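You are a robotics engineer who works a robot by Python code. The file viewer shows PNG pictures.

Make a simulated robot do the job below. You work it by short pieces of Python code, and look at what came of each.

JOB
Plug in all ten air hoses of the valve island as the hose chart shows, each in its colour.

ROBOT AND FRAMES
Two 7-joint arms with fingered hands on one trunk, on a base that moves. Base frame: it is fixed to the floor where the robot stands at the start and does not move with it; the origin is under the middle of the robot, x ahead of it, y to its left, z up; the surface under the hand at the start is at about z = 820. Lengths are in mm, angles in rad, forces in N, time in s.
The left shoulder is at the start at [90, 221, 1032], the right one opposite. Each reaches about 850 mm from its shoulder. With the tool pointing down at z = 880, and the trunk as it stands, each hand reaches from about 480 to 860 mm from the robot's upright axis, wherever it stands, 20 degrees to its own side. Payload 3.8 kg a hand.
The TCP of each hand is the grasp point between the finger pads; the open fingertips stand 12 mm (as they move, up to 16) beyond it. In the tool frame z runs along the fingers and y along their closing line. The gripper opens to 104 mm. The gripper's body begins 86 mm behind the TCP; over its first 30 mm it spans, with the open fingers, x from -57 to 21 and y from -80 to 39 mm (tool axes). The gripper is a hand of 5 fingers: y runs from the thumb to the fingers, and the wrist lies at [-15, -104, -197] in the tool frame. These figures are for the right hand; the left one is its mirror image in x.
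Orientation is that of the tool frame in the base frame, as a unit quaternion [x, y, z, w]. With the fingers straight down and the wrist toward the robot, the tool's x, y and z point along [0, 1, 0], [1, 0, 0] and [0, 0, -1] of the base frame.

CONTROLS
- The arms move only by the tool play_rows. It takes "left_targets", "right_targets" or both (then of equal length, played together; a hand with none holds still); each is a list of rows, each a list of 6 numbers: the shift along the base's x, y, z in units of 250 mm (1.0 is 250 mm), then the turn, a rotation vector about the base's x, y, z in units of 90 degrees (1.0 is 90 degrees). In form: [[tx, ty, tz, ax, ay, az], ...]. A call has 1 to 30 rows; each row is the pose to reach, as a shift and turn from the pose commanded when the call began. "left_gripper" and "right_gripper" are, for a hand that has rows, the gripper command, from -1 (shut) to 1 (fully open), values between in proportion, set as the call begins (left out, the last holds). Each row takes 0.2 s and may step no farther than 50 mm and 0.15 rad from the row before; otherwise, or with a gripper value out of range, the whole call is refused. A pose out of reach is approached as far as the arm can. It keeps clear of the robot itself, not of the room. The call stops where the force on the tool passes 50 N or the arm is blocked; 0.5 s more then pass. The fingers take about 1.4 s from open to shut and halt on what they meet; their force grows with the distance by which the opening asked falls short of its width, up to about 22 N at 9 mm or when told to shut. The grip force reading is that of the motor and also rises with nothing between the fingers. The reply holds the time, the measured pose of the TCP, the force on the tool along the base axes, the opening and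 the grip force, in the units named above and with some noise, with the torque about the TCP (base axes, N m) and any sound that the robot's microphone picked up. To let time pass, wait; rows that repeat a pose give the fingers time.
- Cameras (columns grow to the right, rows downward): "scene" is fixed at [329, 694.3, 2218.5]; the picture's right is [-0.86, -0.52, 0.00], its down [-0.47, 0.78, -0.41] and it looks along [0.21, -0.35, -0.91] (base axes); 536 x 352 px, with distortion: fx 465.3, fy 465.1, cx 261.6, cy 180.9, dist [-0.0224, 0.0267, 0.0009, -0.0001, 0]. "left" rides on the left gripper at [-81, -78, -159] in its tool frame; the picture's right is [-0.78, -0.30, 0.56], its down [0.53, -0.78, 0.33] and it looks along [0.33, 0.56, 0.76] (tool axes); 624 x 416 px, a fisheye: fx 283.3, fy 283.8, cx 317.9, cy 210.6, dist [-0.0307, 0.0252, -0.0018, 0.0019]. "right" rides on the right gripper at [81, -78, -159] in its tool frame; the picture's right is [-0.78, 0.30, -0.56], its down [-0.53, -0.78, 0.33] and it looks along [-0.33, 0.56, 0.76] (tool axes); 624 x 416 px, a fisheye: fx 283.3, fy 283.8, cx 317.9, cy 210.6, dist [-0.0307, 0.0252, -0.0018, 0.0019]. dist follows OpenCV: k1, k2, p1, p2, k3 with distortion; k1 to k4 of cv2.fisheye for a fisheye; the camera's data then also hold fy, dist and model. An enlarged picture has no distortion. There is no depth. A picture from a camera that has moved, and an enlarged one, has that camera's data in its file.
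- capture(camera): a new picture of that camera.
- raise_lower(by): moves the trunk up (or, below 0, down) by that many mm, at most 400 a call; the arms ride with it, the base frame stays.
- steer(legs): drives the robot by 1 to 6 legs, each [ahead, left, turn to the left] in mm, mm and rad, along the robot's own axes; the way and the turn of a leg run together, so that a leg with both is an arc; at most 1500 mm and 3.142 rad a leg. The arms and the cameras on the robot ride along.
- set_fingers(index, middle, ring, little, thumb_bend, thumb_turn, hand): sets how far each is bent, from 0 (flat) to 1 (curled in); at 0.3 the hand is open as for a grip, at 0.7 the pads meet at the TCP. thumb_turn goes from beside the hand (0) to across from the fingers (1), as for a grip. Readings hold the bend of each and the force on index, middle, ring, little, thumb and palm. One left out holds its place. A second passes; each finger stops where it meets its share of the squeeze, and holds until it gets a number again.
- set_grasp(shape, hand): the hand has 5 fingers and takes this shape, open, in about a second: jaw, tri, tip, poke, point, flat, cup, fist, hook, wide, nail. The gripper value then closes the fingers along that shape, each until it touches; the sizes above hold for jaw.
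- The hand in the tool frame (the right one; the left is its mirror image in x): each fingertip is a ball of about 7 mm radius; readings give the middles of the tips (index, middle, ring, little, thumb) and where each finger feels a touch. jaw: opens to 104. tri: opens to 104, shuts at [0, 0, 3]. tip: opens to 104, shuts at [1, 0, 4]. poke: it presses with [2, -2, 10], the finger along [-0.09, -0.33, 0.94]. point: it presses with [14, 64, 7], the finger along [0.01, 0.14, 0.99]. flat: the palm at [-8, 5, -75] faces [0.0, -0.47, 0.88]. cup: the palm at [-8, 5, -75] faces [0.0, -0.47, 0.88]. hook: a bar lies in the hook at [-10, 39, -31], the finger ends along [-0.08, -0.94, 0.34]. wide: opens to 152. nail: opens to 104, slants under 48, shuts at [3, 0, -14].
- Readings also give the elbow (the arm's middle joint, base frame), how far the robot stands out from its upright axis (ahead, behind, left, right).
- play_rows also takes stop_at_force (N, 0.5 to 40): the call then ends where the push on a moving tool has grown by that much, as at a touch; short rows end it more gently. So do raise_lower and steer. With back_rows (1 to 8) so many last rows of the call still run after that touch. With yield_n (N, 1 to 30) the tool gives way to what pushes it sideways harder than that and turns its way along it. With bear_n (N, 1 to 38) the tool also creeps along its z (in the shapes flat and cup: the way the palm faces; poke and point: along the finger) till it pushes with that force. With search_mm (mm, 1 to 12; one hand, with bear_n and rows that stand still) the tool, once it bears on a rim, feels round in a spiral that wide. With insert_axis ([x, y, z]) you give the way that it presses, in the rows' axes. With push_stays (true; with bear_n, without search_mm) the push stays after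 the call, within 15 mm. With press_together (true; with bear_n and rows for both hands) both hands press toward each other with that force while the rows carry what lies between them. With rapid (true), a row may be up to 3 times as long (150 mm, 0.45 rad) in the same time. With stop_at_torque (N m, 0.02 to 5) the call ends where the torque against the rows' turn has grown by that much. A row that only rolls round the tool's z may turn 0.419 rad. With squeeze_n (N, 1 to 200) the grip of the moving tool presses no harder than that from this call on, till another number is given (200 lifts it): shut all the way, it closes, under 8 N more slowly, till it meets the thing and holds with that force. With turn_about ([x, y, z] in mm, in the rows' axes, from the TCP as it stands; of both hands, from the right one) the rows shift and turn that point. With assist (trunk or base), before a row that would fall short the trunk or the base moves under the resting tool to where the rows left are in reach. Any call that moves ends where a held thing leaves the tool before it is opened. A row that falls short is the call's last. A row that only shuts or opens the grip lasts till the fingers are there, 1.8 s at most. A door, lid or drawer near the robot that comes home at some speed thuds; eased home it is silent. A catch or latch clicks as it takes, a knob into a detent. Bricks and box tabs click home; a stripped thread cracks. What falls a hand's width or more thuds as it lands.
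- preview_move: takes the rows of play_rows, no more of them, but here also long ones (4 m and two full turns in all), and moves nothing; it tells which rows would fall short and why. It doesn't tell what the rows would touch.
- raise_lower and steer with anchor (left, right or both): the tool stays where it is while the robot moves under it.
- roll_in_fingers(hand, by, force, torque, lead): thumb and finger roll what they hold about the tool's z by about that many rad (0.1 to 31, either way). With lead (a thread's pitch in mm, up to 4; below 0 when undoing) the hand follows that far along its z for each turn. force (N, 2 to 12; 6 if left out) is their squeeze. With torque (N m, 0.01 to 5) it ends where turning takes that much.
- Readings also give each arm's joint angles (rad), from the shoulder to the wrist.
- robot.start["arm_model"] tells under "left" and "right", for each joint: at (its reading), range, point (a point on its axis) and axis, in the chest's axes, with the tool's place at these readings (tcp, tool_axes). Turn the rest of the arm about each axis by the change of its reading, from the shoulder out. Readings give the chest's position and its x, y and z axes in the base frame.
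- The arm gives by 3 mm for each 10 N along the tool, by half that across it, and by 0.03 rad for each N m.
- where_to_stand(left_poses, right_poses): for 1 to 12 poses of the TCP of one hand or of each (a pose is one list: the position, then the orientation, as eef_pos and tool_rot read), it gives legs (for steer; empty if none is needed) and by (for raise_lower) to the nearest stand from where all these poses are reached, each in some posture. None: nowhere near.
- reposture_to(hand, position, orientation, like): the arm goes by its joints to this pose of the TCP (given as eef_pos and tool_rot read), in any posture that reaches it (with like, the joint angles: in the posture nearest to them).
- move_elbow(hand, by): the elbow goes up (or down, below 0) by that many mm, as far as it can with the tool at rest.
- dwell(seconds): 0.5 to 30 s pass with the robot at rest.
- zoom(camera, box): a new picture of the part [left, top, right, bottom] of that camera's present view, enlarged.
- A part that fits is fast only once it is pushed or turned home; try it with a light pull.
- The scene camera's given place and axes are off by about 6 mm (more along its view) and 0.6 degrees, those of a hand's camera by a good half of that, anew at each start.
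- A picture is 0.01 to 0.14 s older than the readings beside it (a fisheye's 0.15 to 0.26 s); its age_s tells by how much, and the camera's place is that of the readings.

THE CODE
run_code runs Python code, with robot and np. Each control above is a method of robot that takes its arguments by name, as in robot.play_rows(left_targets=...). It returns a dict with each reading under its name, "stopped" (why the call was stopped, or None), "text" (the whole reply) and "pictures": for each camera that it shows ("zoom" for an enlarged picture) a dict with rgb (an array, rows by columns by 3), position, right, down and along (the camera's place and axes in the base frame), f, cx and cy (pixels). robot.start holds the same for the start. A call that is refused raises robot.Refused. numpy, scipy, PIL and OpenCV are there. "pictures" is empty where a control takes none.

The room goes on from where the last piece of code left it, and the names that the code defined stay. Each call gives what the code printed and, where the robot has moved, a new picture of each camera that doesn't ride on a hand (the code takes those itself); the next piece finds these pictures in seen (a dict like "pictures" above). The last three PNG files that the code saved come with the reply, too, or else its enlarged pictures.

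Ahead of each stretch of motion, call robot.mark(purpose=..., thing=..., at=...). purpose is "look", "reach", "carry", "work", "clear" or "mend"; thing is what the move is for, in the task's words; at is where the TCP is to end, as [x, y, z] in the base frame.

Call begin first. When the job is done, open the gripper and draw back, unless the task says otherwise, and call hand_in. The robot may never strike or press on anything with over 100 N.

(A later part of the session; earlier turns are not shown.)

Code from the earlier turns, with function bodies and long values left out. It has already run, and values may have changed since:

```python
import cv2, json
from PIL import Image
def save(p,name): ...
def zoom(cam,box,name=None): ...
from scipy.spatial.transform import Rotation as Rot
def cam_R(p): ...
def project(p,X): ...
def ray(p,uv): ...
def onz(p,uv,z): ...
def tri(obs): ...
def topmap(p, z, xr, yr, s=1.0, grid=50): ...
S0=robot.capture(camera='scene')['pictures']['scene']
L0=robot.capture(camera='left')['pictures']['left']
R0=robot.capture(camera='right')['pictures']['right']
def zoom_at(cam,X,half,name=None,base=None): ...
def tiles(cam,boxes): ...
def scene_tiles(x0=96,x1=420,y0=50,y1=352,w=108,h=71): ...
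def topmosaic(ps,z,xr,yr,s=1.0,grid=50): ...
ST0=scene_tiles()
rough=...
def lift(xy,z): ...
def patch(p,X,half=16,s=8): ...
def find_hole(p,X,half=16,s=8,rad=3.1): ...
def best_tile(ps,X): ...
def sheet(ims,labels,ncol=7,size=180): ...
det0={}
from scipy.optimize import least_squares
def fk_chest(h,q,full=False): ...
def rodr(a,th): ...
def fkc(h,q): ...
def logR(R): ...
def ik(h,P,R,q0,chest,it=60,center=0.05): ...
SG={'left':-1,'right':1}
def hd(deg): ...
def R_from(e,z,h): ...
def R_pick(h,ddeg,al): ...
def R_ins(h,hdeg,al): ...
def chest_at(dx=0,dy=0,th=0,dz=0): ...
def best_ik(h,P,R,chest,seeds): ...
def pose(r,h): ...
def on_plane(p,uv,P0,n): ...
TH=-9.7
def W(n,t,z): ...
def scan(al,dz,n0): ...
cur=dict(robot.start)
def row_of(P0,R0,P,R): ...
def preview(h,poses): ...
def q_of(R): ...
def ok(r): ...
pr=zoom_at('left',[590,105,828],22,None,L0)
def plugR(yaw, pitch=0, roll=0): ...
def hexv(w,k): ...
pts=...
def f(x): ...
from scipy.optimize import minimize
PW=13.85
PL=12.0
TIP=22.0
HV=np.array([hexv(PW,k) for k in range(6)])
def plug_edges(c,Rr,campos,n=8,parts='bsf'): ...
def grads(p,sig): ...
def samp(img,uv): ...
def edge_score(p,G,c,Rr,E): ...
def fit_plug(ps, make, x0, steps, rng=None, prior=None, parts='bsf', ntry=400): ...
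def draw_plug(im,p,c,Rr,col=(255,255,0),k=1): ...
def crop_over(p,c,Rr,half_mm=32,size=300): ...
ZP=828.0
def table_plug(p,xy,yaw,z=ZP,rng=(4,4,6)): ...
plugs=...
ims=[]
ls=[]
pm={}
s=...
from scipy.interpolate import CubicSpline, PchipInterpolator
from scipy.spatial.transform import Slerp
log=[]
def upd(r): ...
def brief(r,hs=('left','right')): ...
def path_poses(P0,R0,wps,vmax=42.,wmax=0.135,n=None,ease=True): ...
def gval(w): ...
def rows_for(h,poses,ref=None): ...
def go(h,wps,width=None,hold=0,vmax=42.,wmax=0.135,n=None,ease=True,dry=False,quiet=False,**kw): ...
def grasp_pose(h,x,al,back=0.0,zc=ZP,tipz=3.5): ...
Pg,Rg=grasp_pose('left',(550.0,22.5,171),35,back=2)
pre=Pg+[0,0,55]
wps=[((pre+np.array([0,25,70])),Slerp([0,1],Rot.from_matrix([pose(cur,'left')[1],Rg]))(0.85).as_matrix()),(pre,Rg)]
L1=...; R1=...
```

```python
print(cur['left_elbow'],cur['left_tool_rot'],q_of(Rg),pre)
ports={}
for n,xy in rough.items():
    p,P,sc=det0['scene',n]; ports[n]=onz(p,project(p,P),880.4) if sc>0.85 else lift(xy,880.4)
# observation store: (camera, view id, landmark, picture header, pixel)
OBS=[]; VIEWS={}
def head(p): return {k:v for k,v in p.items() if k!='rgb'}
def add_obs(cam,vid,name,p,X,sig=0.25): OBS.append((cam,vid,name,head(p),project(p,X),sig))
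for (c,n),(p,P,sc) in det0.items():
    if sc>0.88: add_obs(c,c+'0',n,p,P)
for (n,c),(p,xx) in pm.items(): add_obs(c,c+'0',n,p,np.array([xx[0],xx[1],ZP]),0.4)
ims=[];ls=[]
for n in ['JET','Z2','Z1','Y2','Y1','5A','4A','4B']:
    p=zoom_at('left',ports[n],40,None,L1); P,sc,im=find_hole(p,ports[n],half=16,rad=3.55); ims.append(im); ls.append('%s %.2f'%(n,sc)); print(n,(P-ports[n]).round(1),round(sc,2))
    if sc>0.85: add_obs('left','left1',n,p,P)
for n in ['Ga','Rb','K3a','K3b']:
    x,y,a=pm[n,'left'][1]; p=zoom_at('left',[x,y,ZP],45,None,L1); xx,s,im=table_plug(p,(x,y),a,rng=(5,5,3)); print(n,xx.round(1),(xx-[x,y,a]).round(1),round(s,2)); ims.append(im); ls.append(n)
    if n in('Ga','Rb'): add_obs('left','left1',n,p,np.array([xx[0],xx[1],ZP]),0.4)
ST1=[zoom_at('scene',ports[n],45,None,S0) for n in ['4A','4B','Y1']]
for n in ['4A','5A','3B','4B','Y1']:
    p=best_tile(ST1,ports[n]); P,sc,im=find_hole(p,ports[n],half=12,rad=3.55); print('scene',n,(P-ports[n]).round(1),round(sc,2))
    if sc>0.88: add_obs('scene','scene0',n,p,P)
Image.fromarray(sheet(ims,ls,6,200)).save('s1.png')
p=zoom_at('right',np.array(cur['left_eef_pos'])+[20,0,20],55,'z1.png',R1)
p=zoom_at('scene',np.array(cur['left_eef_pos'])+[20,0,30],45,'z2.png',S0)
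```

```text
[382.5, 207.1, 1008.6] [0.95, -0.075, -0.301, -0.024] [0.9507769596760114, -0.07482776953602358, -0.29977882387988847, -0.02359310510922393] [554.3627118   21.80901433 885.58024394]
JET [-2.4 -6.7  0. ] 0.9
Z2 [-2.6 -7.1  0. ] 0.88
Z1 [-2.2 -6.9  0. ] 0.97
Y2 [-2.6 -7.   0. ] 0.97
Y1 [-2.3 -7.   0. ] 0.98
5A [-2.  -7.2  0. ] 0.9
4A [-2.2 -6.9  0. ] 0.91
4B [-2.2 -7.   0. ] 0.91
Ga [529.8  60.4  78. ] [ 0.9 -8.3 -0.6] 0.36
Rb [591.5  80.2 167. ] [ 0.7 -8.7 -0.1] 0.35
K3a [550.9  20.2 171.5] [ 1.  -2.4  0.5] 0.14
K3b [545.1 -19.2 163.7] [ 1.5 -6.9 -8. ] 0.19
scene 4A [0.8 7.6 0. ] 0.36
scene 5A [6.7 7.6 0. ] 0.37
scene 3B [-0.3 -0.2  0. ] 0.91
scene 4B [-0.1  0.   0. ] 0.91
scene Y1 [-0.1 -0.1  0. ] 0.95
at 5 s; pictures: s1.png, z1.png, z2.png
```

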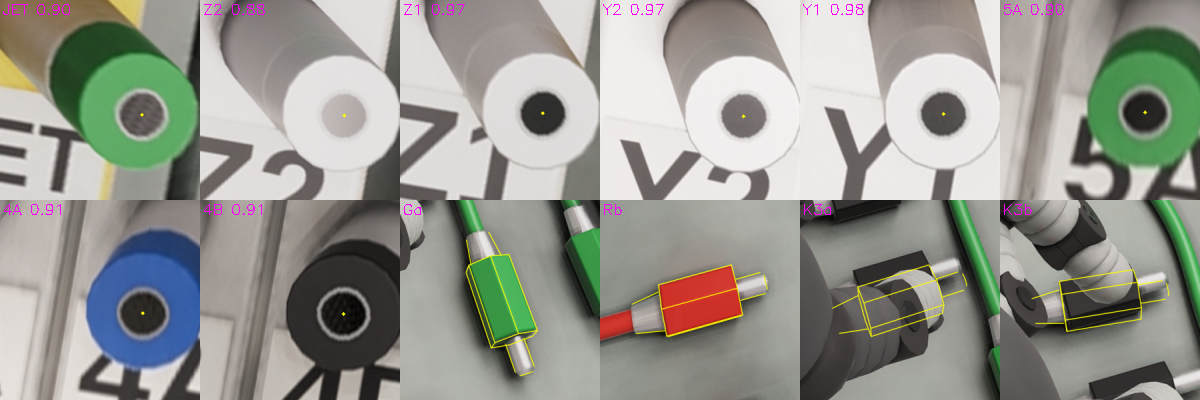

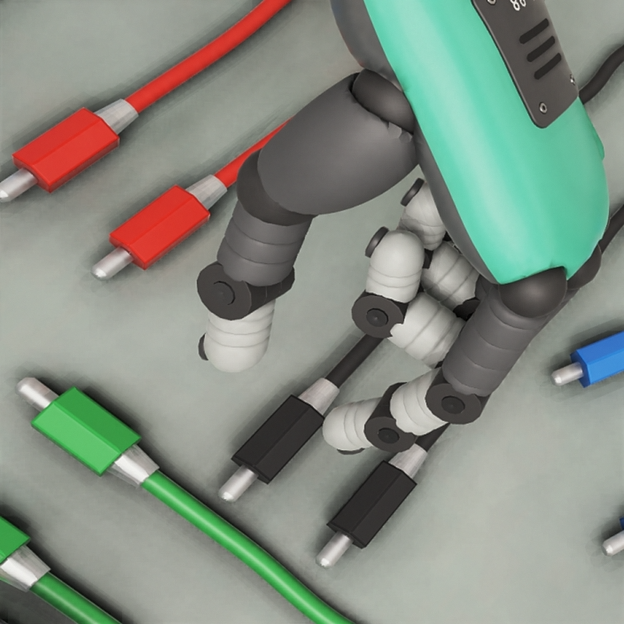

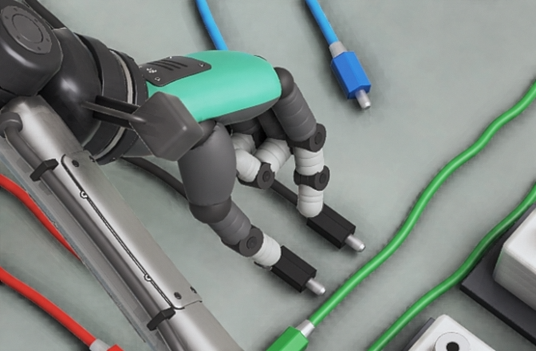

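```python
CAL={c:np.zeros(6) for c in ['scene','left','right']}
def apply(p,d):
    q=dict(p); Rc=cam_R(p); q['position']=np.array(p['position'],float)+Rc.T@d[:3]; R2=Rot.from_rotvec(np.radians(d[3:])).as_matrix()@Rc
    q['right'],q['down'],q['along']=R2; return q
def cal(p,cam): return apply(p,CAL[cam])
LM={}
def bundle(verbose=True,vsig=(0.35,0.06)):
    global LM,ZPORT,ZPLUG
    names=sorted({o[2] for o in OBS}); vids=sorted({o[1] for o in OBS if o[0]!='scene'}); cams=list(CAL)
    rc=[]
    for cam,vid,n,p,uv,sig in OBS: rc.append(cam_R(p)@ray(p,uv))
    rc=np.array(rc); Rc=np.array([cam_R(o[3]) for o in OBS]); Pc=np.array([o[3]['position'] for o in OBS]); sg=np.array([o[5] for o in OBS])
    ic=np.array([cams.index(o[0]) for o in OBS]); iv=np.array([vids.index(o[1]) if o[1] in vids else len(vids) for o in OBS]); il=np.array([names.index(o[2]) for o in OBS])
    isport=np.array([n in rough for n in names]); isfree=np.array([n.startswith('f_') for n in names])
    X0=[]
    for n in names:
        oo=[(o[3],o[4]) for o in OBS if o[2]==n]
        X0.append(LM[n] if n in LM else (tri(oo)[0] if n.startswith('f_') else onz(*oo[0],880.4 if n in rough else ZP)))
    X0=np.array(X0); nv=len(vids)
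    def unp(x): return x[:18].reshape(3,6),x[18:20],np.vstack([x[20:20+6*nv].reshape(nv,6),np.zeros(6)]),x[20+6*nv:].reshape(-1,3)
    cs=np.array([[4,4,7,.4,.4,.4],[2.2,2.2,3.5,.25,.25,.25],[2.2,2.2,3.5,.25,.25,.25]])
    def res(x):
        c,z,v,X=unp(x); d=c[ic]+v[iv]
        loc=np.einsum('nij,nj->ni',Rc,X[il]-Pc)-d[:,:3]; loc=Rot.from_rotvec(np.radians(d[:,3:])).apply(loc)
        e=np.cross(loc,rc)/sg[:,None]
        zz=np.where(isport,z[0],z[1])
        return np.r_[e.ravel(),(c/cs).ravel(),(v[:-1]/np.repeat(vsig,3)).ravel(),((X[:,2]-zz)/np.where(isport,0.1,0.3))[~isfree]]
    x0=np.r_[np.array([CAL[c] for c in cams]).ravel(),880.4,ZP,np.zeros(6*nv),X0.ravel()]
    s=least_squares(res,x0,loss='soft_l1',f_scale=2.0)
    c,z,v,X=unp(s.x); cov=np.linalg.pinv(s.jac.T@s.jac); sd=np.sqrt(np.diag(cov))
    for i,k in enumerate(cams): CAL[k]=c[i]
    LM=dict(zip(names,X)); ZPORT,ZPLUG=z
    e=np.linalg.norm(s.fun[:3*len(OBS)].reshape(-1,3),axis=1)*sg
    if verbose:
        for i,k in enumerate(cams): print(k,c[i].round(2),'+-',sd[6*i:6*i+6].round(2))
        print('z',z.round(2),sd[18:20].round(2),'rms',np.sqrt((e**2).mean()).round(2),'worst',[(OBS[i][1],OBS[i][2],e[i].round(2)) for i in np.argsort(-e)[:4]])
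        print('views',{k:np.abs(v[i,:3]).max().round(2) for i,k in enumerate(vids) if np.abs(v[i,:3]).max()>0.5})
        i=names.index('K3a'); print('K3a',X[i].round(1),sd[20+6*nv+3*i:][:3].round(2))
    return s
s=bundle()
pR=zoom_at('right',np.array(cur['left_eef_pos'])+[20,0,20],55,None,R1); pS=zoom_at('scene',np.array(cur['left_eef_pos'])+[20,0,30],45,None,S0)
pL=zoom('left',[230,170,370,330],'z1.png')
P,R=pose(cur,'left')
for n,a,b in [('thumbIP',(224,293),(253,243)),('idxDIP',(388,435),(311,180)),('idxPIP',(454,403),(317,140)),('midDIP',(377,317),(265,176)),('idxtip',(341,424),(310,205)),('thumbtip',(237,350),(268,254))]:
    X,e=tri([(cal(pR,'right'),a),(cal(pS,'scene'),b)]); print(n,(R.T@(X-P)).round(1),np.round(e,1),project(cal(pL,'left'),X).round())
```

```text
scene [ 0.76 -1.47  8.66 -0.1  -0.21 -0.09] +- [2.9  3.11 5.9  0.12 0.12 0.14]
left [ 2.08 -0.82 -4.89 -0.05 -0.09  0.01] +- [0.96 1.46 1.37 0.09 0.1  0.13]
right [-0.33 -0.18  2.84 -0.48 -0.11  0.  ] +- [1.64 1.44 1.45 0.2  0.17 0.16]
z [885.78 828.32] [2.35 2.73] rms 0.11 worst [('left0', 'K3a', np.float64(0.45)), ('scene0', 'K3a', np.float64(0.3)), ('left0', 'K3b', np.float64(0.26)), ('right0', 'Ga', np.float64(0.22))]
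views {}
K3a [548.1  16.3 828.4] [0.97 0.84 2.74]
thumbIP [-10.1 -28.8 -17.2] [0.4 0.4] [432. 452.]
idxDIP [ 0.7 29.5 -4. ] [2.2 2.2] [333. 217.]
idxPIP [-10.3  36.3 -32.7] [0.4 0.4] [276. 113.]
midDIP [  2.1   4.9 -31.3] [0.3 0.3] [271. 291.]
idxtip [-4.2 17.5  0.6] [0.2 0.2] [381. 259.]
thumbtip [  0.2 -17.8   5.2] [0.1 0.1] [432. 434.]
at 5 s; pictures: z1.png
```

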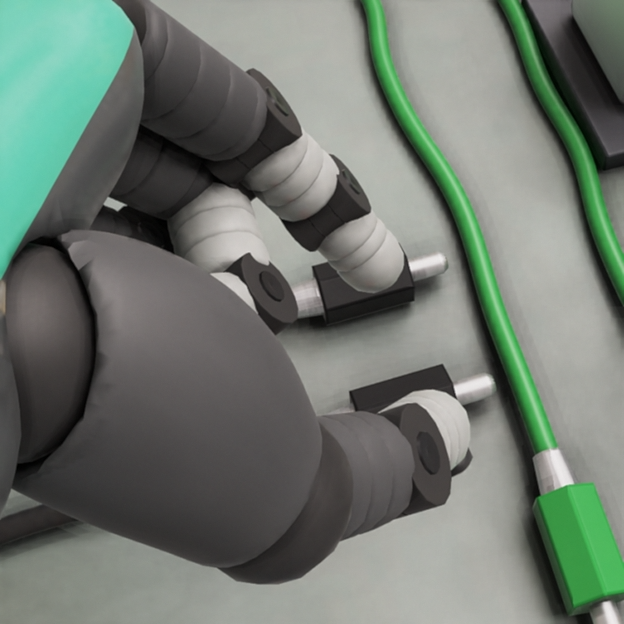

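```python
for n,l,a,b in [('thumbIP',(427,453),(224,293),(253,243)),('idxDIP',(348,186),(388,435),None),('idxPIP',(277,108),(454,403),(319,138)),('midDIP',(270,286),(377,317),(265,176))]:
    OBS.append(('left','left1','f_'+n,head(pL),np.array(l,float),0.4)); OBS.append(('right','right1','f_'+n,head(pR),np.array(a,float),0.4))
    if b: OBS.append(('scene','scene0','f_'+n,head(pS),np.array(b,float),0.7))
s=bundle()
for n in LM:
    if n.startswith('f_'): print(n,(R.T@(LM[n]-P)).round(1))
print({n:LM[n].round(1).tolist() for n in ['K3a','K3b','1B','Y2','JET','AIR']})
im=pL['rgb'].copy(); q=cal(pL,'left')
for n in ['K3a','K3b']: draw_plug(im,q,LM[n],plugR(171))
for f in cur['left_fingertips']:
    X=P+R@np.array(f); u,v=project(q,X); cv2.circle(im,(int(u),int(v)),int(7*q['f']/((X-q['position'])@q['along'])),(255,0,0),1)
im2=pR['rgb'].copy(); q=cal(pR,'right')
for n in ['K3a','K3b']: draw_plug(im2,q,LM[n],plugR(171))
for f in cur['left_fingertips']:
    X=P+R@np.array(f); u,v=project(q,X); cv2.circle(im2,(int(u),int(v)),int(7*q['f']/((X-q['position'])@q['along'])),(255,0,0),1)
Image.fromarray(np.hstack([im,im2])).save('z1.png')
```

```text
scene [ 0.67 -1.71  8.69 -0.09 -0.21 -0.07] +- [2.87 3.1  5.89 0.12 0.12 0.14]
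left [ 2.12 -0.81 -4.88 -0.04 -0.08  0.02] +- [0.95 1.46 1.36 0.08 0.1  0.13]
right [-0.22  0.15  2.9  -0.49 -0.11 -0.02] +- [1.63 1.4  1.43 0.2  0.17 0.16]
z [885.75 828.25] [2.33 2.68] rms 0.19 worst [('scene0', 'f_idxPIP', np.float64(0.81)), ('scene0', 'f_midDIP', np.float64(0.69)), ('scene0', 'f_thumbIP', np.float64(0.55)), ('left0', 'K3a', np.float64(0.46))]
views {}
K3a [548.1  16.3 828.3] [0.97 0.83 2.69]
f_idxDIP [-7.6 29.7 -8.7]
f_idxPIP [-11.   36.6 -33.1]
f_midDIP [  1.9   5.4 -31.2]
f_thumbIP [ -8.9 -28.5 -16.3]
{'K3a': [548.1, 16.3, 828.3], 'K3b': [542.2, -19.1, 828.2], '1B': [491.2, 313.4, 885.8], 'Y2': [443.8, 41.0, 885.8], 'JET': [346.1, -142.0, 885.8], 'AIR': [487.8, 671.8, 885.7]}
at 5 s; pictures: z1.png
```

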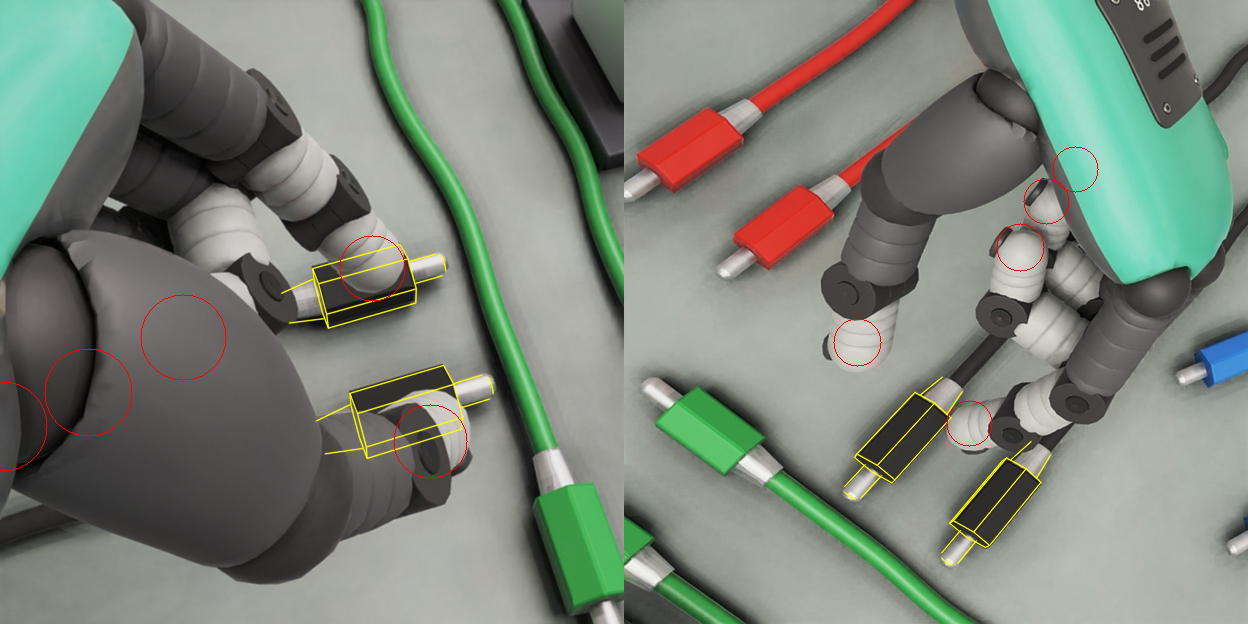

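```python
Pg,Rg=grasp_pose('left',(548.1,16.3,171),35,back=2,zc=828.3)
Pg=Pg-Rg[:,1]*1.0
print(Pg)
r=go('left',[(Pg+[0,0,30],Rg),(Pg+[0,0,16],Rg)],width=20,vmax=20)
r=go('left',[(Pg+[0,0,-1.0],Rg)],vmax=4,stop_at_force=2.5)
print(r['left_fingertips'],r['left_torque'])
def pics(Xs=None,name='z1.png',lbox=[230,170,370,330]):
    global pL,pR,pS
    pL=zoom('left',lbox); X=np.array(cur['left_eef_pos']) if Xs is None else Xs
    pR=zoom_at('right',X+[10,0,10],40); 
    Image.fromarray(np.hstack([pL['rgb'],pR['rgb']])).save(name)
pics()
```

```text
[552.61914626  16.59670267 830.88024394]
t 5.6 stopped None
  left pos [553.1, 16.8, 846.8] F [-0.6, 0.8, 0.2] w 22.1 ff [0.0, 0.0, 0.1, 0.1, 0.1, 0.0] q [1.67, 0.02, -1.03, 0.49, 1.84, -1.93, -0.93]
  > left joints allow a turn about the tool's z of: [0.0, -2.793]
t 7.8 stopped stopped in row 6 (left hand): the force on the tool changed by as much as was asked; the commanded pose now lies on the row's line, as far along as the tool got
  left pos [553.3, 16.5, 832.9] F [0.3, -1.1, 3.8] w 20.0 ff [0.1, 0.0, 0.0, 0.0, 2.9, 0.0] q [1.67, 0.03, -1.11, 0.48, 1.9, -1.9, -0.96]
  > left_touch: [-, -, -, -, [5.5, -19.6, 11.9]]
  > left joints allow a turn about the tool's z of: [0.0, -2.793]
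  > stopped in row 6 (left hand): the force on the tool changed by as much as was asked; the commanded pose now lies on the row's line, as far along as the tool got
[[-0.6, 16.7, 3.1], [9.6, -3.8, -47.5], [23.7, -7.5, -55.3], [36.4, -8.0, -61.0], [-0.8, -17.2, 2.3]] [0.05, -0.01, -0.01]
at 8 s; pictures: scene, z1.png
```

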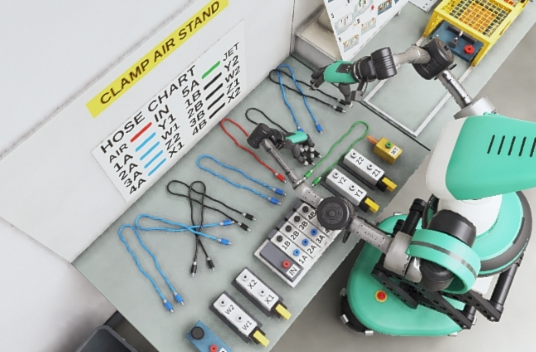

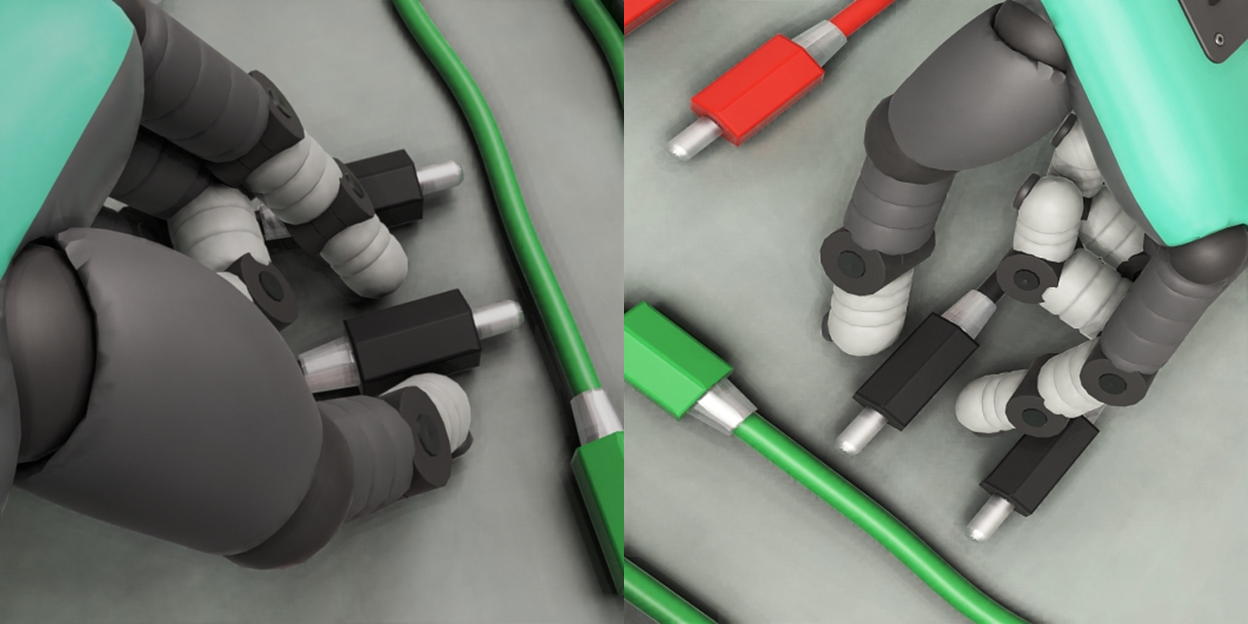

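```python
r=upd(robot.play_rows(left_targets=[[0,0,0.6/250,0,0,0]]*3,left_gripper=-1)); brief(r,['left']); print(r['left_fingertips'],r['left_finger_force'],r['left_torque'])
pics()
```

```text
t 9.3 stopped None
  left pos [551.4, 15.8, 832.4] F [-0.1, -0.5, 2.3] w 7.4 ff [5.3, 0.1, 0.0, 0.0, 4.8, 0.1] q [1.66, 0.05, -1.1, 0.52, 1.91, -1.89, -0.95]
  > left_mean force: [-0.09, -0.12, 1.85]
  > left_touch: [[1.0, 8.0, 5.7], -, -, -, [1.5, -6.9, 6.1]]
  > right_mean force: [-0.17, -0.36, -0.02]
  > left joints allow a turn about the tool's z of: [0.0, -2.793]
[[-0.6, 12.1, 3.7], [8.8, -2.6, -52.2], [24.3, -6.3, -60.4], [36.1, -6.8, -66.0], [-0.8, -12.5, 2.7]] 4.9 [0.02, 0.04, 0.0]
at 9 s; pictures: scene, z1.png
```

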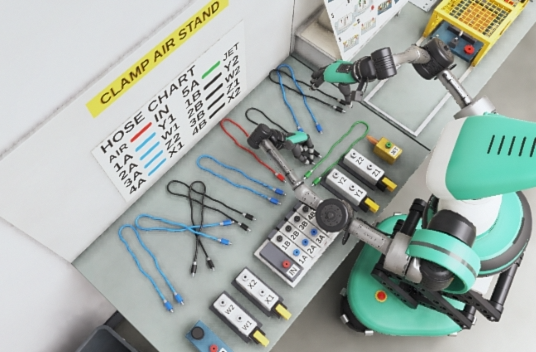

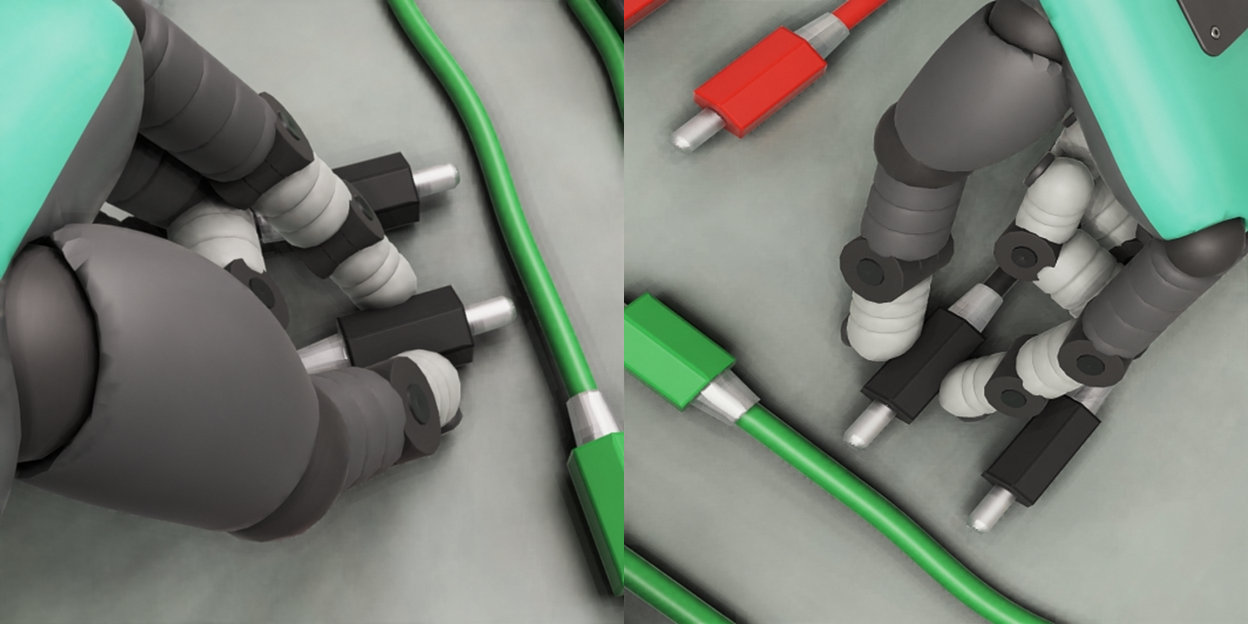

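```python
def inhand_make(h,P,R,al):
    a=np.radians(al); ax=np.array([SG[h]*np.cos(a),0,np.sin(a)]); up=np.array([SG[h]*np.sin(a),0,-np.cos(a)]); B=np.array([ax,np.cross(up,ax),up]).T
    def make(x): return P+R@(B@np.array(x[:3])),R@B@plugR(x[3],x[4],x[5])
    return make
def fit_inhand(h,ps,al,x0=(5,0,-4.5,0,0,0),rng=(2,1,2,5,8,5),yprior=0.5):
    P,R=pose(cur,h); make=inhand_make(h,P,R,al)
    prior=lambda x:0.004*((x[1]-x0[1])/yprior)**2+0.002*(x[5]/10)**2
    x,s=fit_plug(ps,make,x0,[1,0.5,1,3,3,5],rng=rng,prior=prior,ntry=600)
    c,Rr=make(x); return x,s,c,Rr,[crop_over(p,c,Rr,36,312) for p in ps]
x,s,c,Rr,ims=fit_inhand('left',[cal(pL,'left'),cal(pR,'right')],35); print(x.round(1),s,c.round(1))
P,R=pose(cur,'left')
PORT=lambda n: LM[n].copy()
Ri=R_ins('left',TH-30,35)
mid=Slerp([0,1],Rot.from_matrix([R,Ri]))
robot.mark(purpose='carry',thing='black hose plug to 1B',at=[490,313,903])
r=go('left',[(P+[0,0,25],R),(P+[-5,40,95],mid(0.25).as_matrix())])
print(r['left_fingertips'],r['left_finger_force'],r['left_torque'])
pics()
x,s,c,Rr,ims2=fit_inhand('left',[cal(pL,'left'),cal(pR,'right')],35,x0=x); print(x.round(1),s,c.round(1))
Image.fromarray(np.hstack(ims+ims2)).save('s1.png')
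```

```text
[ 3.2  1.4 -6.3  0.2 -1.1 -2.2] 0.2765675143036518 [548.   14.9 826.1]
t 10.3 stopped stopped in row 3 (left hand): the held thing left the tool; the commanded pose is now the measured one
  left pos [553.6, 14.4, 863.1] F [1.3, 0.4, -0.2] w 0.0 ff [0.0, 0.0, 0.1, 0.0, 0.0, 0.1] q [1.68, 0.1, -1.08, 0.64, 1.92, -1.89, -0.89]
  > left joints allow a turn about the tool's z of: [0.0, -2.094]
  > stopped in row 3 (left hand): the held thing left the tool; the commanded pose is now the measured one
[[-0.7, 6.8, 3.5], [8.9, -4.1, -46.8], [25.4, -6.4, -55.6], [37.0, -8.3, -62.3], [0.0, -6.3, 2.6]] 9.8 [0.05, 0.0, 0.0]
[  1.    0.5  -3.1  -0.1 -27.1   7.6] 0.13088183097051242 [552.6  14.  860. ]
at 10 s; pictures: scene, z1.png, s1.png
```

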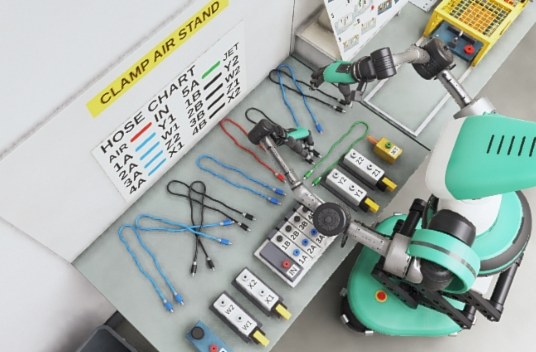

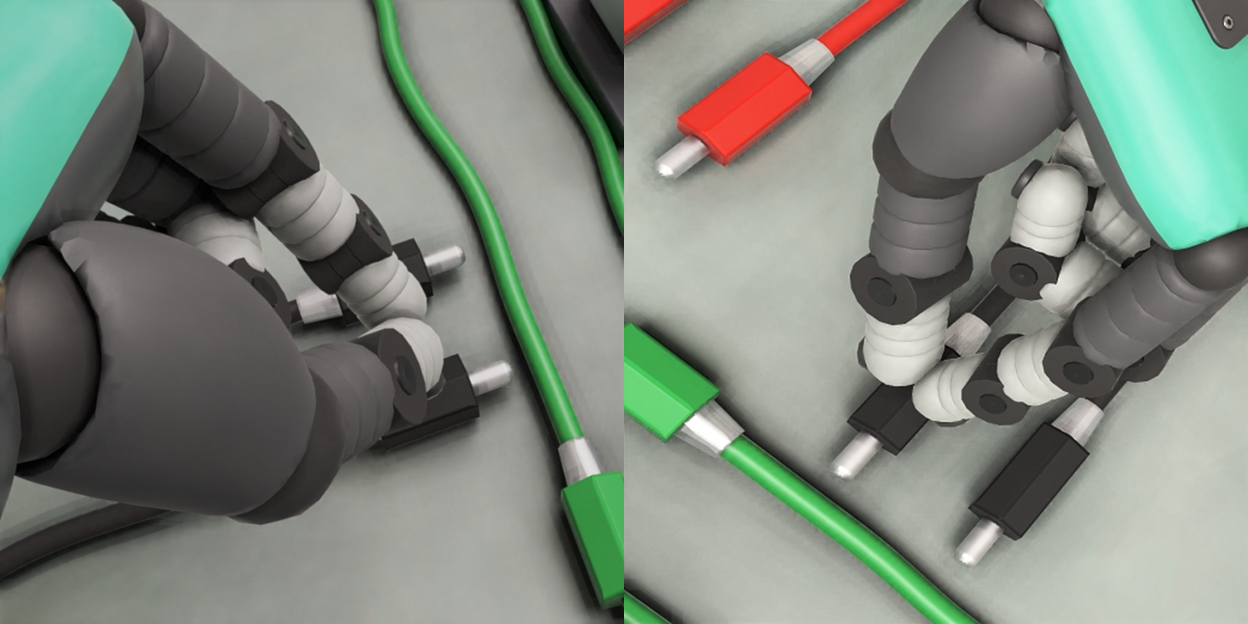

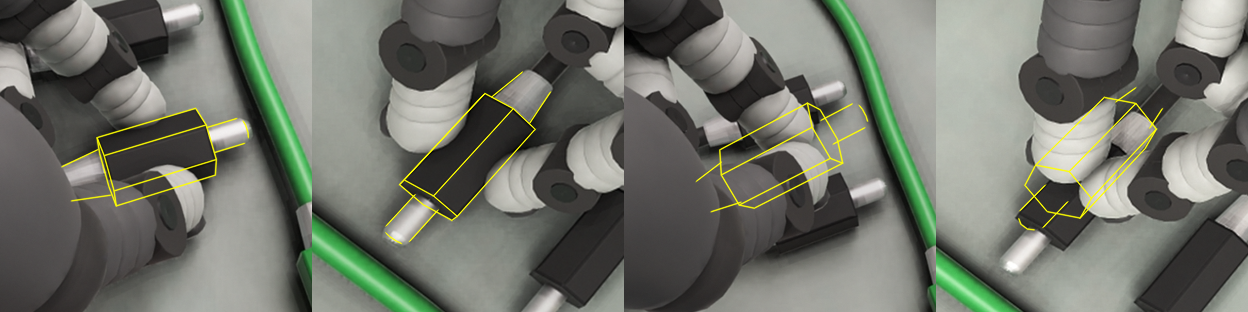

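```python
pR=zoom_at('right',np.array([548,10,828.]),20); pS=zoom_at('scene',np.array([548,10,828.]),40,None,S0); pL=zoom_at('left',np.array([548,16,828.]),45)
ps=[cal(pL,'left'),cal(pR,'right'),cal(pS,'scene')]
ims=[]
for n in ['K3a','K3b']:
    make=lambda x:(np.array(x[:3]),plugR(x[3],x[4],x[5]))
    x,s=fit_plug(ps,make,list(LM[n])+[171,0,0],[1,1,1,3,3,8],rng=[3,3,1,5,2,20]); print(n,x.round(1),s)
    ims+=[crop_over(p,*make(x),30,400) for p in ps]
Image.fromarray(np.vstack([np.hstack(ims[:3]),np.hstack(ims[3:])])).save('s1.png')
print(log[-2]['text'])
```

```text
K3a [549.5  18.7 826.6 174.4   2.2   3. ] 0.1612315617814872
K3b [545.4 -23.4 820.  170.2  -3.    2. ] 0.24151092493624504
time: 9.3
left_eef_pos: [551.4, 15.8, 832.4]
left_tool_rot: [0.951, -0.076, -0.298, -0.021]
left_ft_force: [-0.1, -0.5, 2.3]
left_mean force: [-0.09, -0.12, 1.85]
left_torque: [0.02, 0.04, 0.0]
left_gripper_width: 7.4
left_finger_force: 4.9
left_shape: tip
left_bend: [0.65, 0.96, 0.98, 0.99, 0.68, 1.0]
left_finger forces: [5.3, 0.1, 0.0, 0.0, 4.8, 0.1]
left_fingertips: [[-0.6, 12.1, 3.7], [8.8, -2.6, -52.2], [24.3, -6.3, -60.4], [36.1, -6.8, -66.0], [-0.8, -12.5, 2.7]]
left_touch: [[1.0, 8.0, 5.7], -, -, -, [1.5, -6.9, 6.1]]
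left_joint angles: [1.658, 0.047, -1.105, 0.518, 1.908, -1.892, -0.949]
left_elbow: [378.0, 208.7, 986.1]
right_eef_pos: [549.1, -57.4, 1107.9]
right_tool_rot: [0.707, 0.707, 0.0, 0.0]
right_ft_force: [0.1, -0.1, 0.0]
right_mean force: [-0.17, -0.36, -0.02]
right_torque: [0.02, 0.03, -0.01]
right_gripper_width: 103.6
right_finger_force: 0.1
right_shape: jaw
right_bend: [0.3, 0.3, 0.3, 0.3, 0.3, 0.97]
right_finger forces: [0.0, 0.0, 0.1, 0.0, 0.1, 0.1]
right_fingertips: [[5.5, 57.9, 3.0], [-11.0, 59.3, 3.6], [-27.5, 59.2, -0.2], [-43.6, 57.2, -19.2], [-0.2, -59.1, 2.4]]
right_joint angles: [2.107, 0.449, -1.051, 1.62, -1.93, 1.906, -2.126]
right_elbow: [354.1, -325.1, 1111.0]
left joints allow a turn about the tool's z of: [0.0, -2.793]
trunk travel left (down, up): [-124.0, 332.0]
robot x, y, heading: [-1.0, 1.7, -0.003]
stands out: [751.0, 316.0, 305.0, 401.0]
chest position: [52.1, -0.5, 1042.1]
chest axes: [[0.959, 0.0, -0.2834], [0.0, 1.0, 0.0], [0.2834, 0.0, 0.959]]
at 10 s; pictures: s1.png
```

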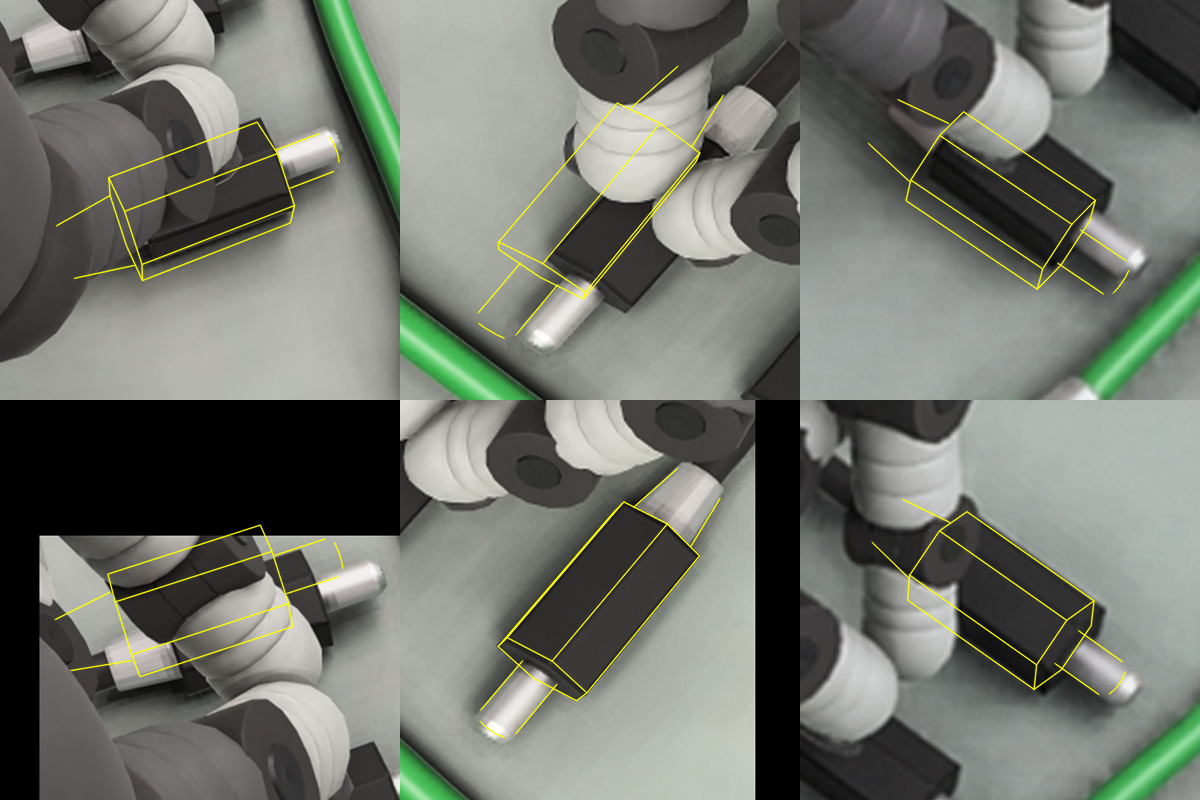

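```python
robot.mark(purpose='mend',thing='black hose plug for 1B',at=[545,17,822])
r=upd(robot.set_grasp(shape='nail',hand='left')); print(r['left_fingertips'])
r=upd(robot.play_rows(left_targets=[[0,0,0,0,0,0]],left_gripper=gval(24))); brief(r,['left']); print(r['left_fingertips'],r['left_bend'])
P,R=pose(cur,'left')
pL=zoom('left',[220,170,360,330]); pR=zoom_at('right',P+[15,0,10],45); pS=zoom_at('scene',P+[15,0,10],45,None,S0)
Image.fromarray(np.hstack([pL['rgb'],pR['rgb']])).save('z1.png'); save(pS,'z2.png')
```

```text
[[-0.5, 56.5, 3.2], [8.9, -4.1, -46.8], [24.8, -7.3, -54.9], [36.9, -7.9, -61.7], [-0.2, -54.3, 3.2]]
t 13.9 stopped None
  left pos [552.2, 15.8, 861.2] F [-0.4, -0.1, -0.3] w 24.6 ff [0.1, 0.0, 0.0, 0.1, 0.1, 0.0] q [1.68, 0.1, -1.08, 0.63, 1.92, -1.89, -0.89]
  > left_mean force: [-0.08, 0.0, -0.09]
  > right_mean force: [0.11, -0.07, 0.05]
  > left joints allow a turn about the tool's z of: [0.0, -2.094]
[[-2.1, 18.4, -13.5], [8.9, -2.8, -48.8], [25.3, -6.7, -55.9], [36.9, -7.9, -61.7], [-1.9, -20.4, -15.6]] [0.72, 0.93, 0.95, 0.96, 0.5, 1.0]
at 14 s; pictures: scene, z1.png, z2.png
```

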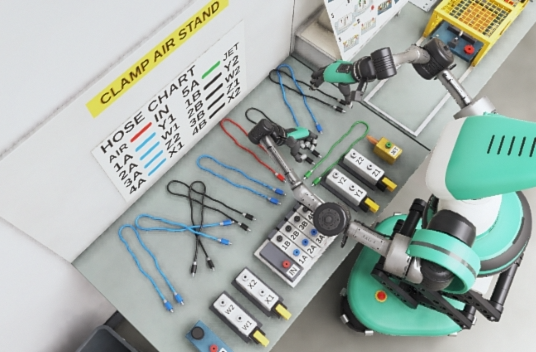

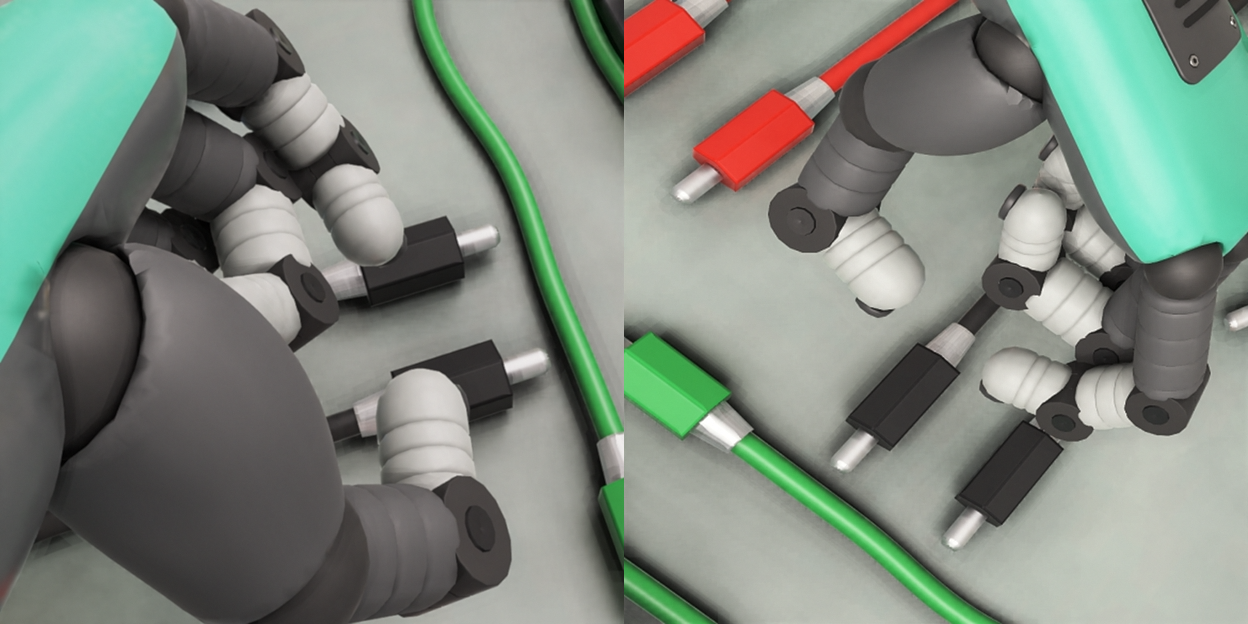

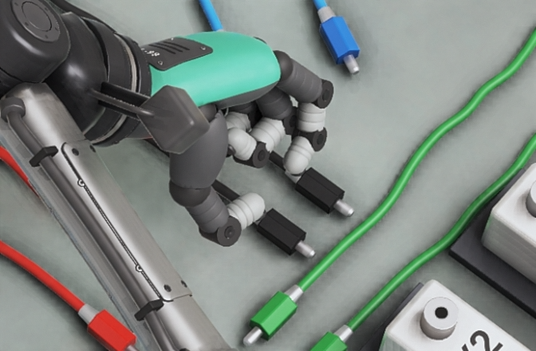

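```python
for n,l,a,b in [('thumbIP',(481,526),(175,220),(230,234)),('idxDIP',(358,143),(441,423),(319,141)),('idxPIP',(283,40),(527,415),(327,93)),('midDIP',(313,288),(384,286),(260,156))]:
    OBS.append(('left','left2','f_2'+n,head(pL),np.array(l,float),0.4)); OBS.append(('right','right1','f_2'+n,head(pR),np.array(a,float),0.4)); OBS.append(('scene','scene0','f_2'+n,head(pS),np.array(b,float),0.9))
ims=[];ls=[]
for n in ['Y2','Y1','Z2','Z1','5A','4B']:
    p=zoom_at('left',LM[n],40); q=cal(p,'left'); Pp,sc,im=find_hole(q,LM[n],half=12,rad=3.55); print(n,(Pp-LM[n]).round(1),round(sc,2))
    if sc>0.85: OBS.append(('left','left2',n,head(p),project(q,Pp),0.25))
s=bundle()
for n in LM:
    if n.startswith('f_2'): print(n,(R.T@(LM[n]-P)).round(1))
ps=[cal(pL,'left'),cal(pR,'right'),cal(pS,'scene')]; ims=[]
for n in ['K3a','K3b']:
    for q in ps:
        x,sc,im=table_plug(q,LM[n][:2],171,z=827.5,rng=(3,3,5)); print(n,x.round(1),round(sc,2)); ims.append(im)
Image.fromarray(sheet(ims,['']*6,6,220)).save('s1.png')
```

```text
Y2 [-0.8  1.1  0. ] 0.97
Y1 [-0.6  1.2  0. ] 0.97
Z2 [-0.5  1.6  0. ] 0.95
Z1 [-0.2  1.8  0. ] 0.97
5A [-1.   1.1  0. ] 0.91
4B [-0.8  1.1  0. ] 0.9
scene [ 0.21 -1.12  6.09 -0.08 -0.2  -0.12] +- [2.8  2.99 4.88 0.12 0.12 0.14]
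left [ 1.54 -0.16 -4.65 -0.08 -0.09 -0.01] +- [0.89 1.39 1.33 0.08 0.1  0.13]
right [-0.58  0.03  2.72 -0.47 -0.12 -0.03] +- [1.6  1.37 1.41 0.19 0.16 0.16]
z [884.85 827.22] [2.11 2.4 ] rms 0.28 worst [('scene0', 'f_2idxPIP', np.float64(1.58)), ('scene0', 'f_2idxDIP', np.float64(0.95)), ('scene0', 'f_idxPIP', np.float64(0.78)), ('scene0', 'f_midDIP', np.float64(0.71))]
views {'left1': np.float64(0.69)}
K3a [548.2  16.7 827.3] [0.89 0.8  2.41]
f_2idxDIP [ -7.8  35.4 -17.1]
f_2idxPIP [-11.2  49.  -38.9]
f_2midDIP [  1.7   3.  -32.2]
f_2thumbIP [ -8.2 -42.4 -19.9]
K3a [547.8  16.1 171.1] 0.29
K3a [548.   15.2 170.8] 0.45
K3a [548.1  15.4 170.9] 0.38
K3b [541.6 -18.4 169.6] 0.28
K3b [541.9 -19.  170.3] 0.4
K3b [542.  -18.9 170.6] 0.4
at 14 s; pictures: s1.png
```

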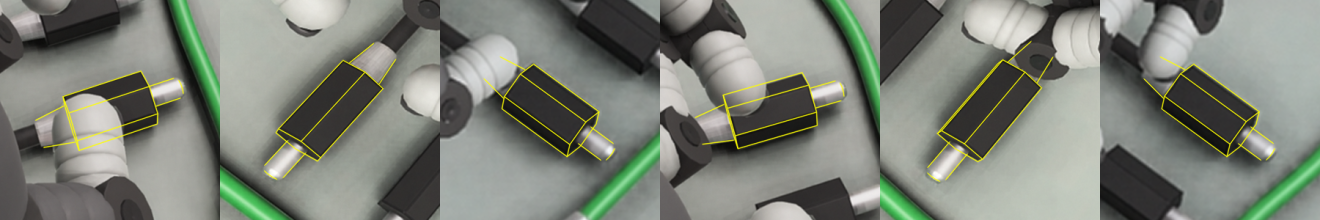

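```python
r=upd(robot.set_grasp(shape='tip',hand='left'))
Pg,Rg=grasp_pose('left',(548.0,15.5,171),35,back=1,zc=830.5,tipz=2.5)
print(Pg)
r=go('left',[(Pg+[0,0,16],Rg)],width=21,vmax=8,hold=4)
r=go('left',[(Pg+[0,0,-2.0],Rg)],vmax=4,stop_at_force=3)
print(r['left_fingertips'],r['left_torque'])
r=upd(robot.play_rows(left_targets=[[0,0,0,0,0,0]]*3,left_gripper=-1,squeeze_n=5)); brief(r,['left']); print(r['left_fingertips'],r['left_finger_force'],r['left_torque'],r['left_bend'])
pics()
```

```text
[550.8085087   15.05517592 832.26109189]
t 16.8 stopped None
  left pos [550.5, 14.8, 849.5] F [-0.3, -0.3, -0.1] w 20.7 ff [0.0, 0.0, 0.1, 0.0, 0.0, 0.0] q [1.68, 0.05, -1.09, 0.54, 1.91, -1.91, -0.91]
  > left_mean force: [0.02, -0.04, 0.09]
  > right_mean force: [-0.04, 0.14, -0.14]
  > left joints allow a turn about the tool's z of: [0.0, -2.793]
t 18.9 stopped stopped in row 7 (left hand): the force on the tool changed by as much as was asked; the commanded pose now lies on the row's line, as far along as the tool got
  left pos [551.4, 15.7, 832.5] F [-0.4, -0.1, -0.2] w 22.5 ff [0.0, 0.0, 0.0, 0.1, 0.2, 0.0] q [1.66, 0.04, -1.09, 0.52, 1.89, -1.89, -0.94]
  > left joints allow a turn about the tool's z of: [0.0, -2.793]
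  > stopped in row 7 (left hand): the force on the tool changed by as much as was asked; the commanded pose now lies on the row's line, as far along as the tool got
[[0.0, 16.8, 4.2], [8.6, -4.9, -46.9], [25.4, -6.0, -55.2], [35.3, -7.7, -61.7], [-0.5, -18.9, 2.4]] [-0.02, 0.02, -0.01]
t 20.6 stopped None
  left pos [551.4, 15.6, 832.9] F [-0.2, -0.4, 0.6] w 10.4 ff [3.4, 0.0, 0.1, 0.0, 2.9, 0.0] q [1.66, 0.04, -1.09, 0.52, 1.89, -1.89, -0.94]
  > left_mean force: [0.07, -0.03, 0.65]
  > left_touch: [[1.5, 7.8, 6.1], -, -, -, [0.5, -7.6, 4.1]]
  > right_mean force: [0.08, -0.01, -0.03]
  > left joints allow a turn about the tool's z of: [0.0, -2.793]
[[-0.7, 11.1, 4.4], [9.1, -3.3, -53.0], [25.0, -6.2, -61.0], [36.9, -7.1, -66.5], [0.4, -12.6, 2.7]] 3.5 [-0.04, -0.01, 0.0] [0.65, 0.97, 0.99, 1.0, 0.66, 1.0]
at 21 s; pictures: scene, z1.png
```

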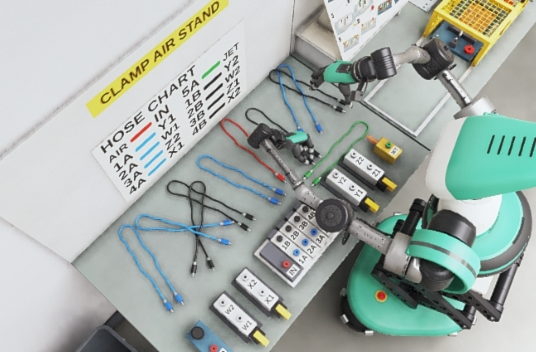

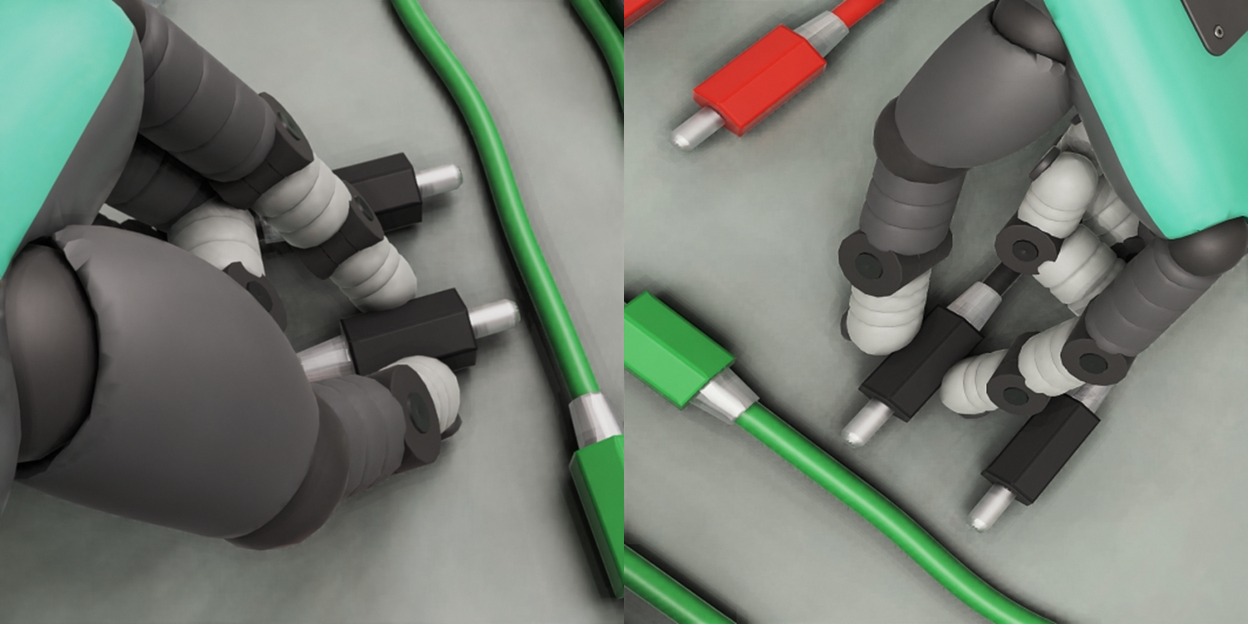

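```python
r=upd(robot.play_rows(left_targets=[[0,0,z/250,0,0,0] for z in (1.5,3.5,6,8)])); brief(r,['left']); print(r['left_fingertips'],r['left_finger_force'],r['left_torque'],r['left_bend'])
pics()
```

```text
t 22.1 stopped None
  left pos [550.7, 16.7, 839.9] F [0.5, -0.4, 1.6] w 9.0 ff [1.6, 0.1, 0.0, 0.0, 0.6, 0.0] q [1.66, 0.05, -1.08, 0.55, 1.89, -1.9, -0.92]
  > left_touch: [[2.0, 4.7, 7.5], -, -, -, [1.5, -2.0, 4.4]]
  > left joints allow a turn about the tool's z of: [0.0, -2.793]
[[-1.2, 7.1, 2.5], [8.7, -3.4, -55.9], [24.7, -4.8, -62.7], [35.5, -6.4, -68.6], [-1.4, -8.6, 2.9]] 3.5 [0.03, 0.0, 0.04] [0.7, 0.99, 1.0, 1.0, 0.67, 1.0]
at 22 s; pictures: scene, z1.png
```

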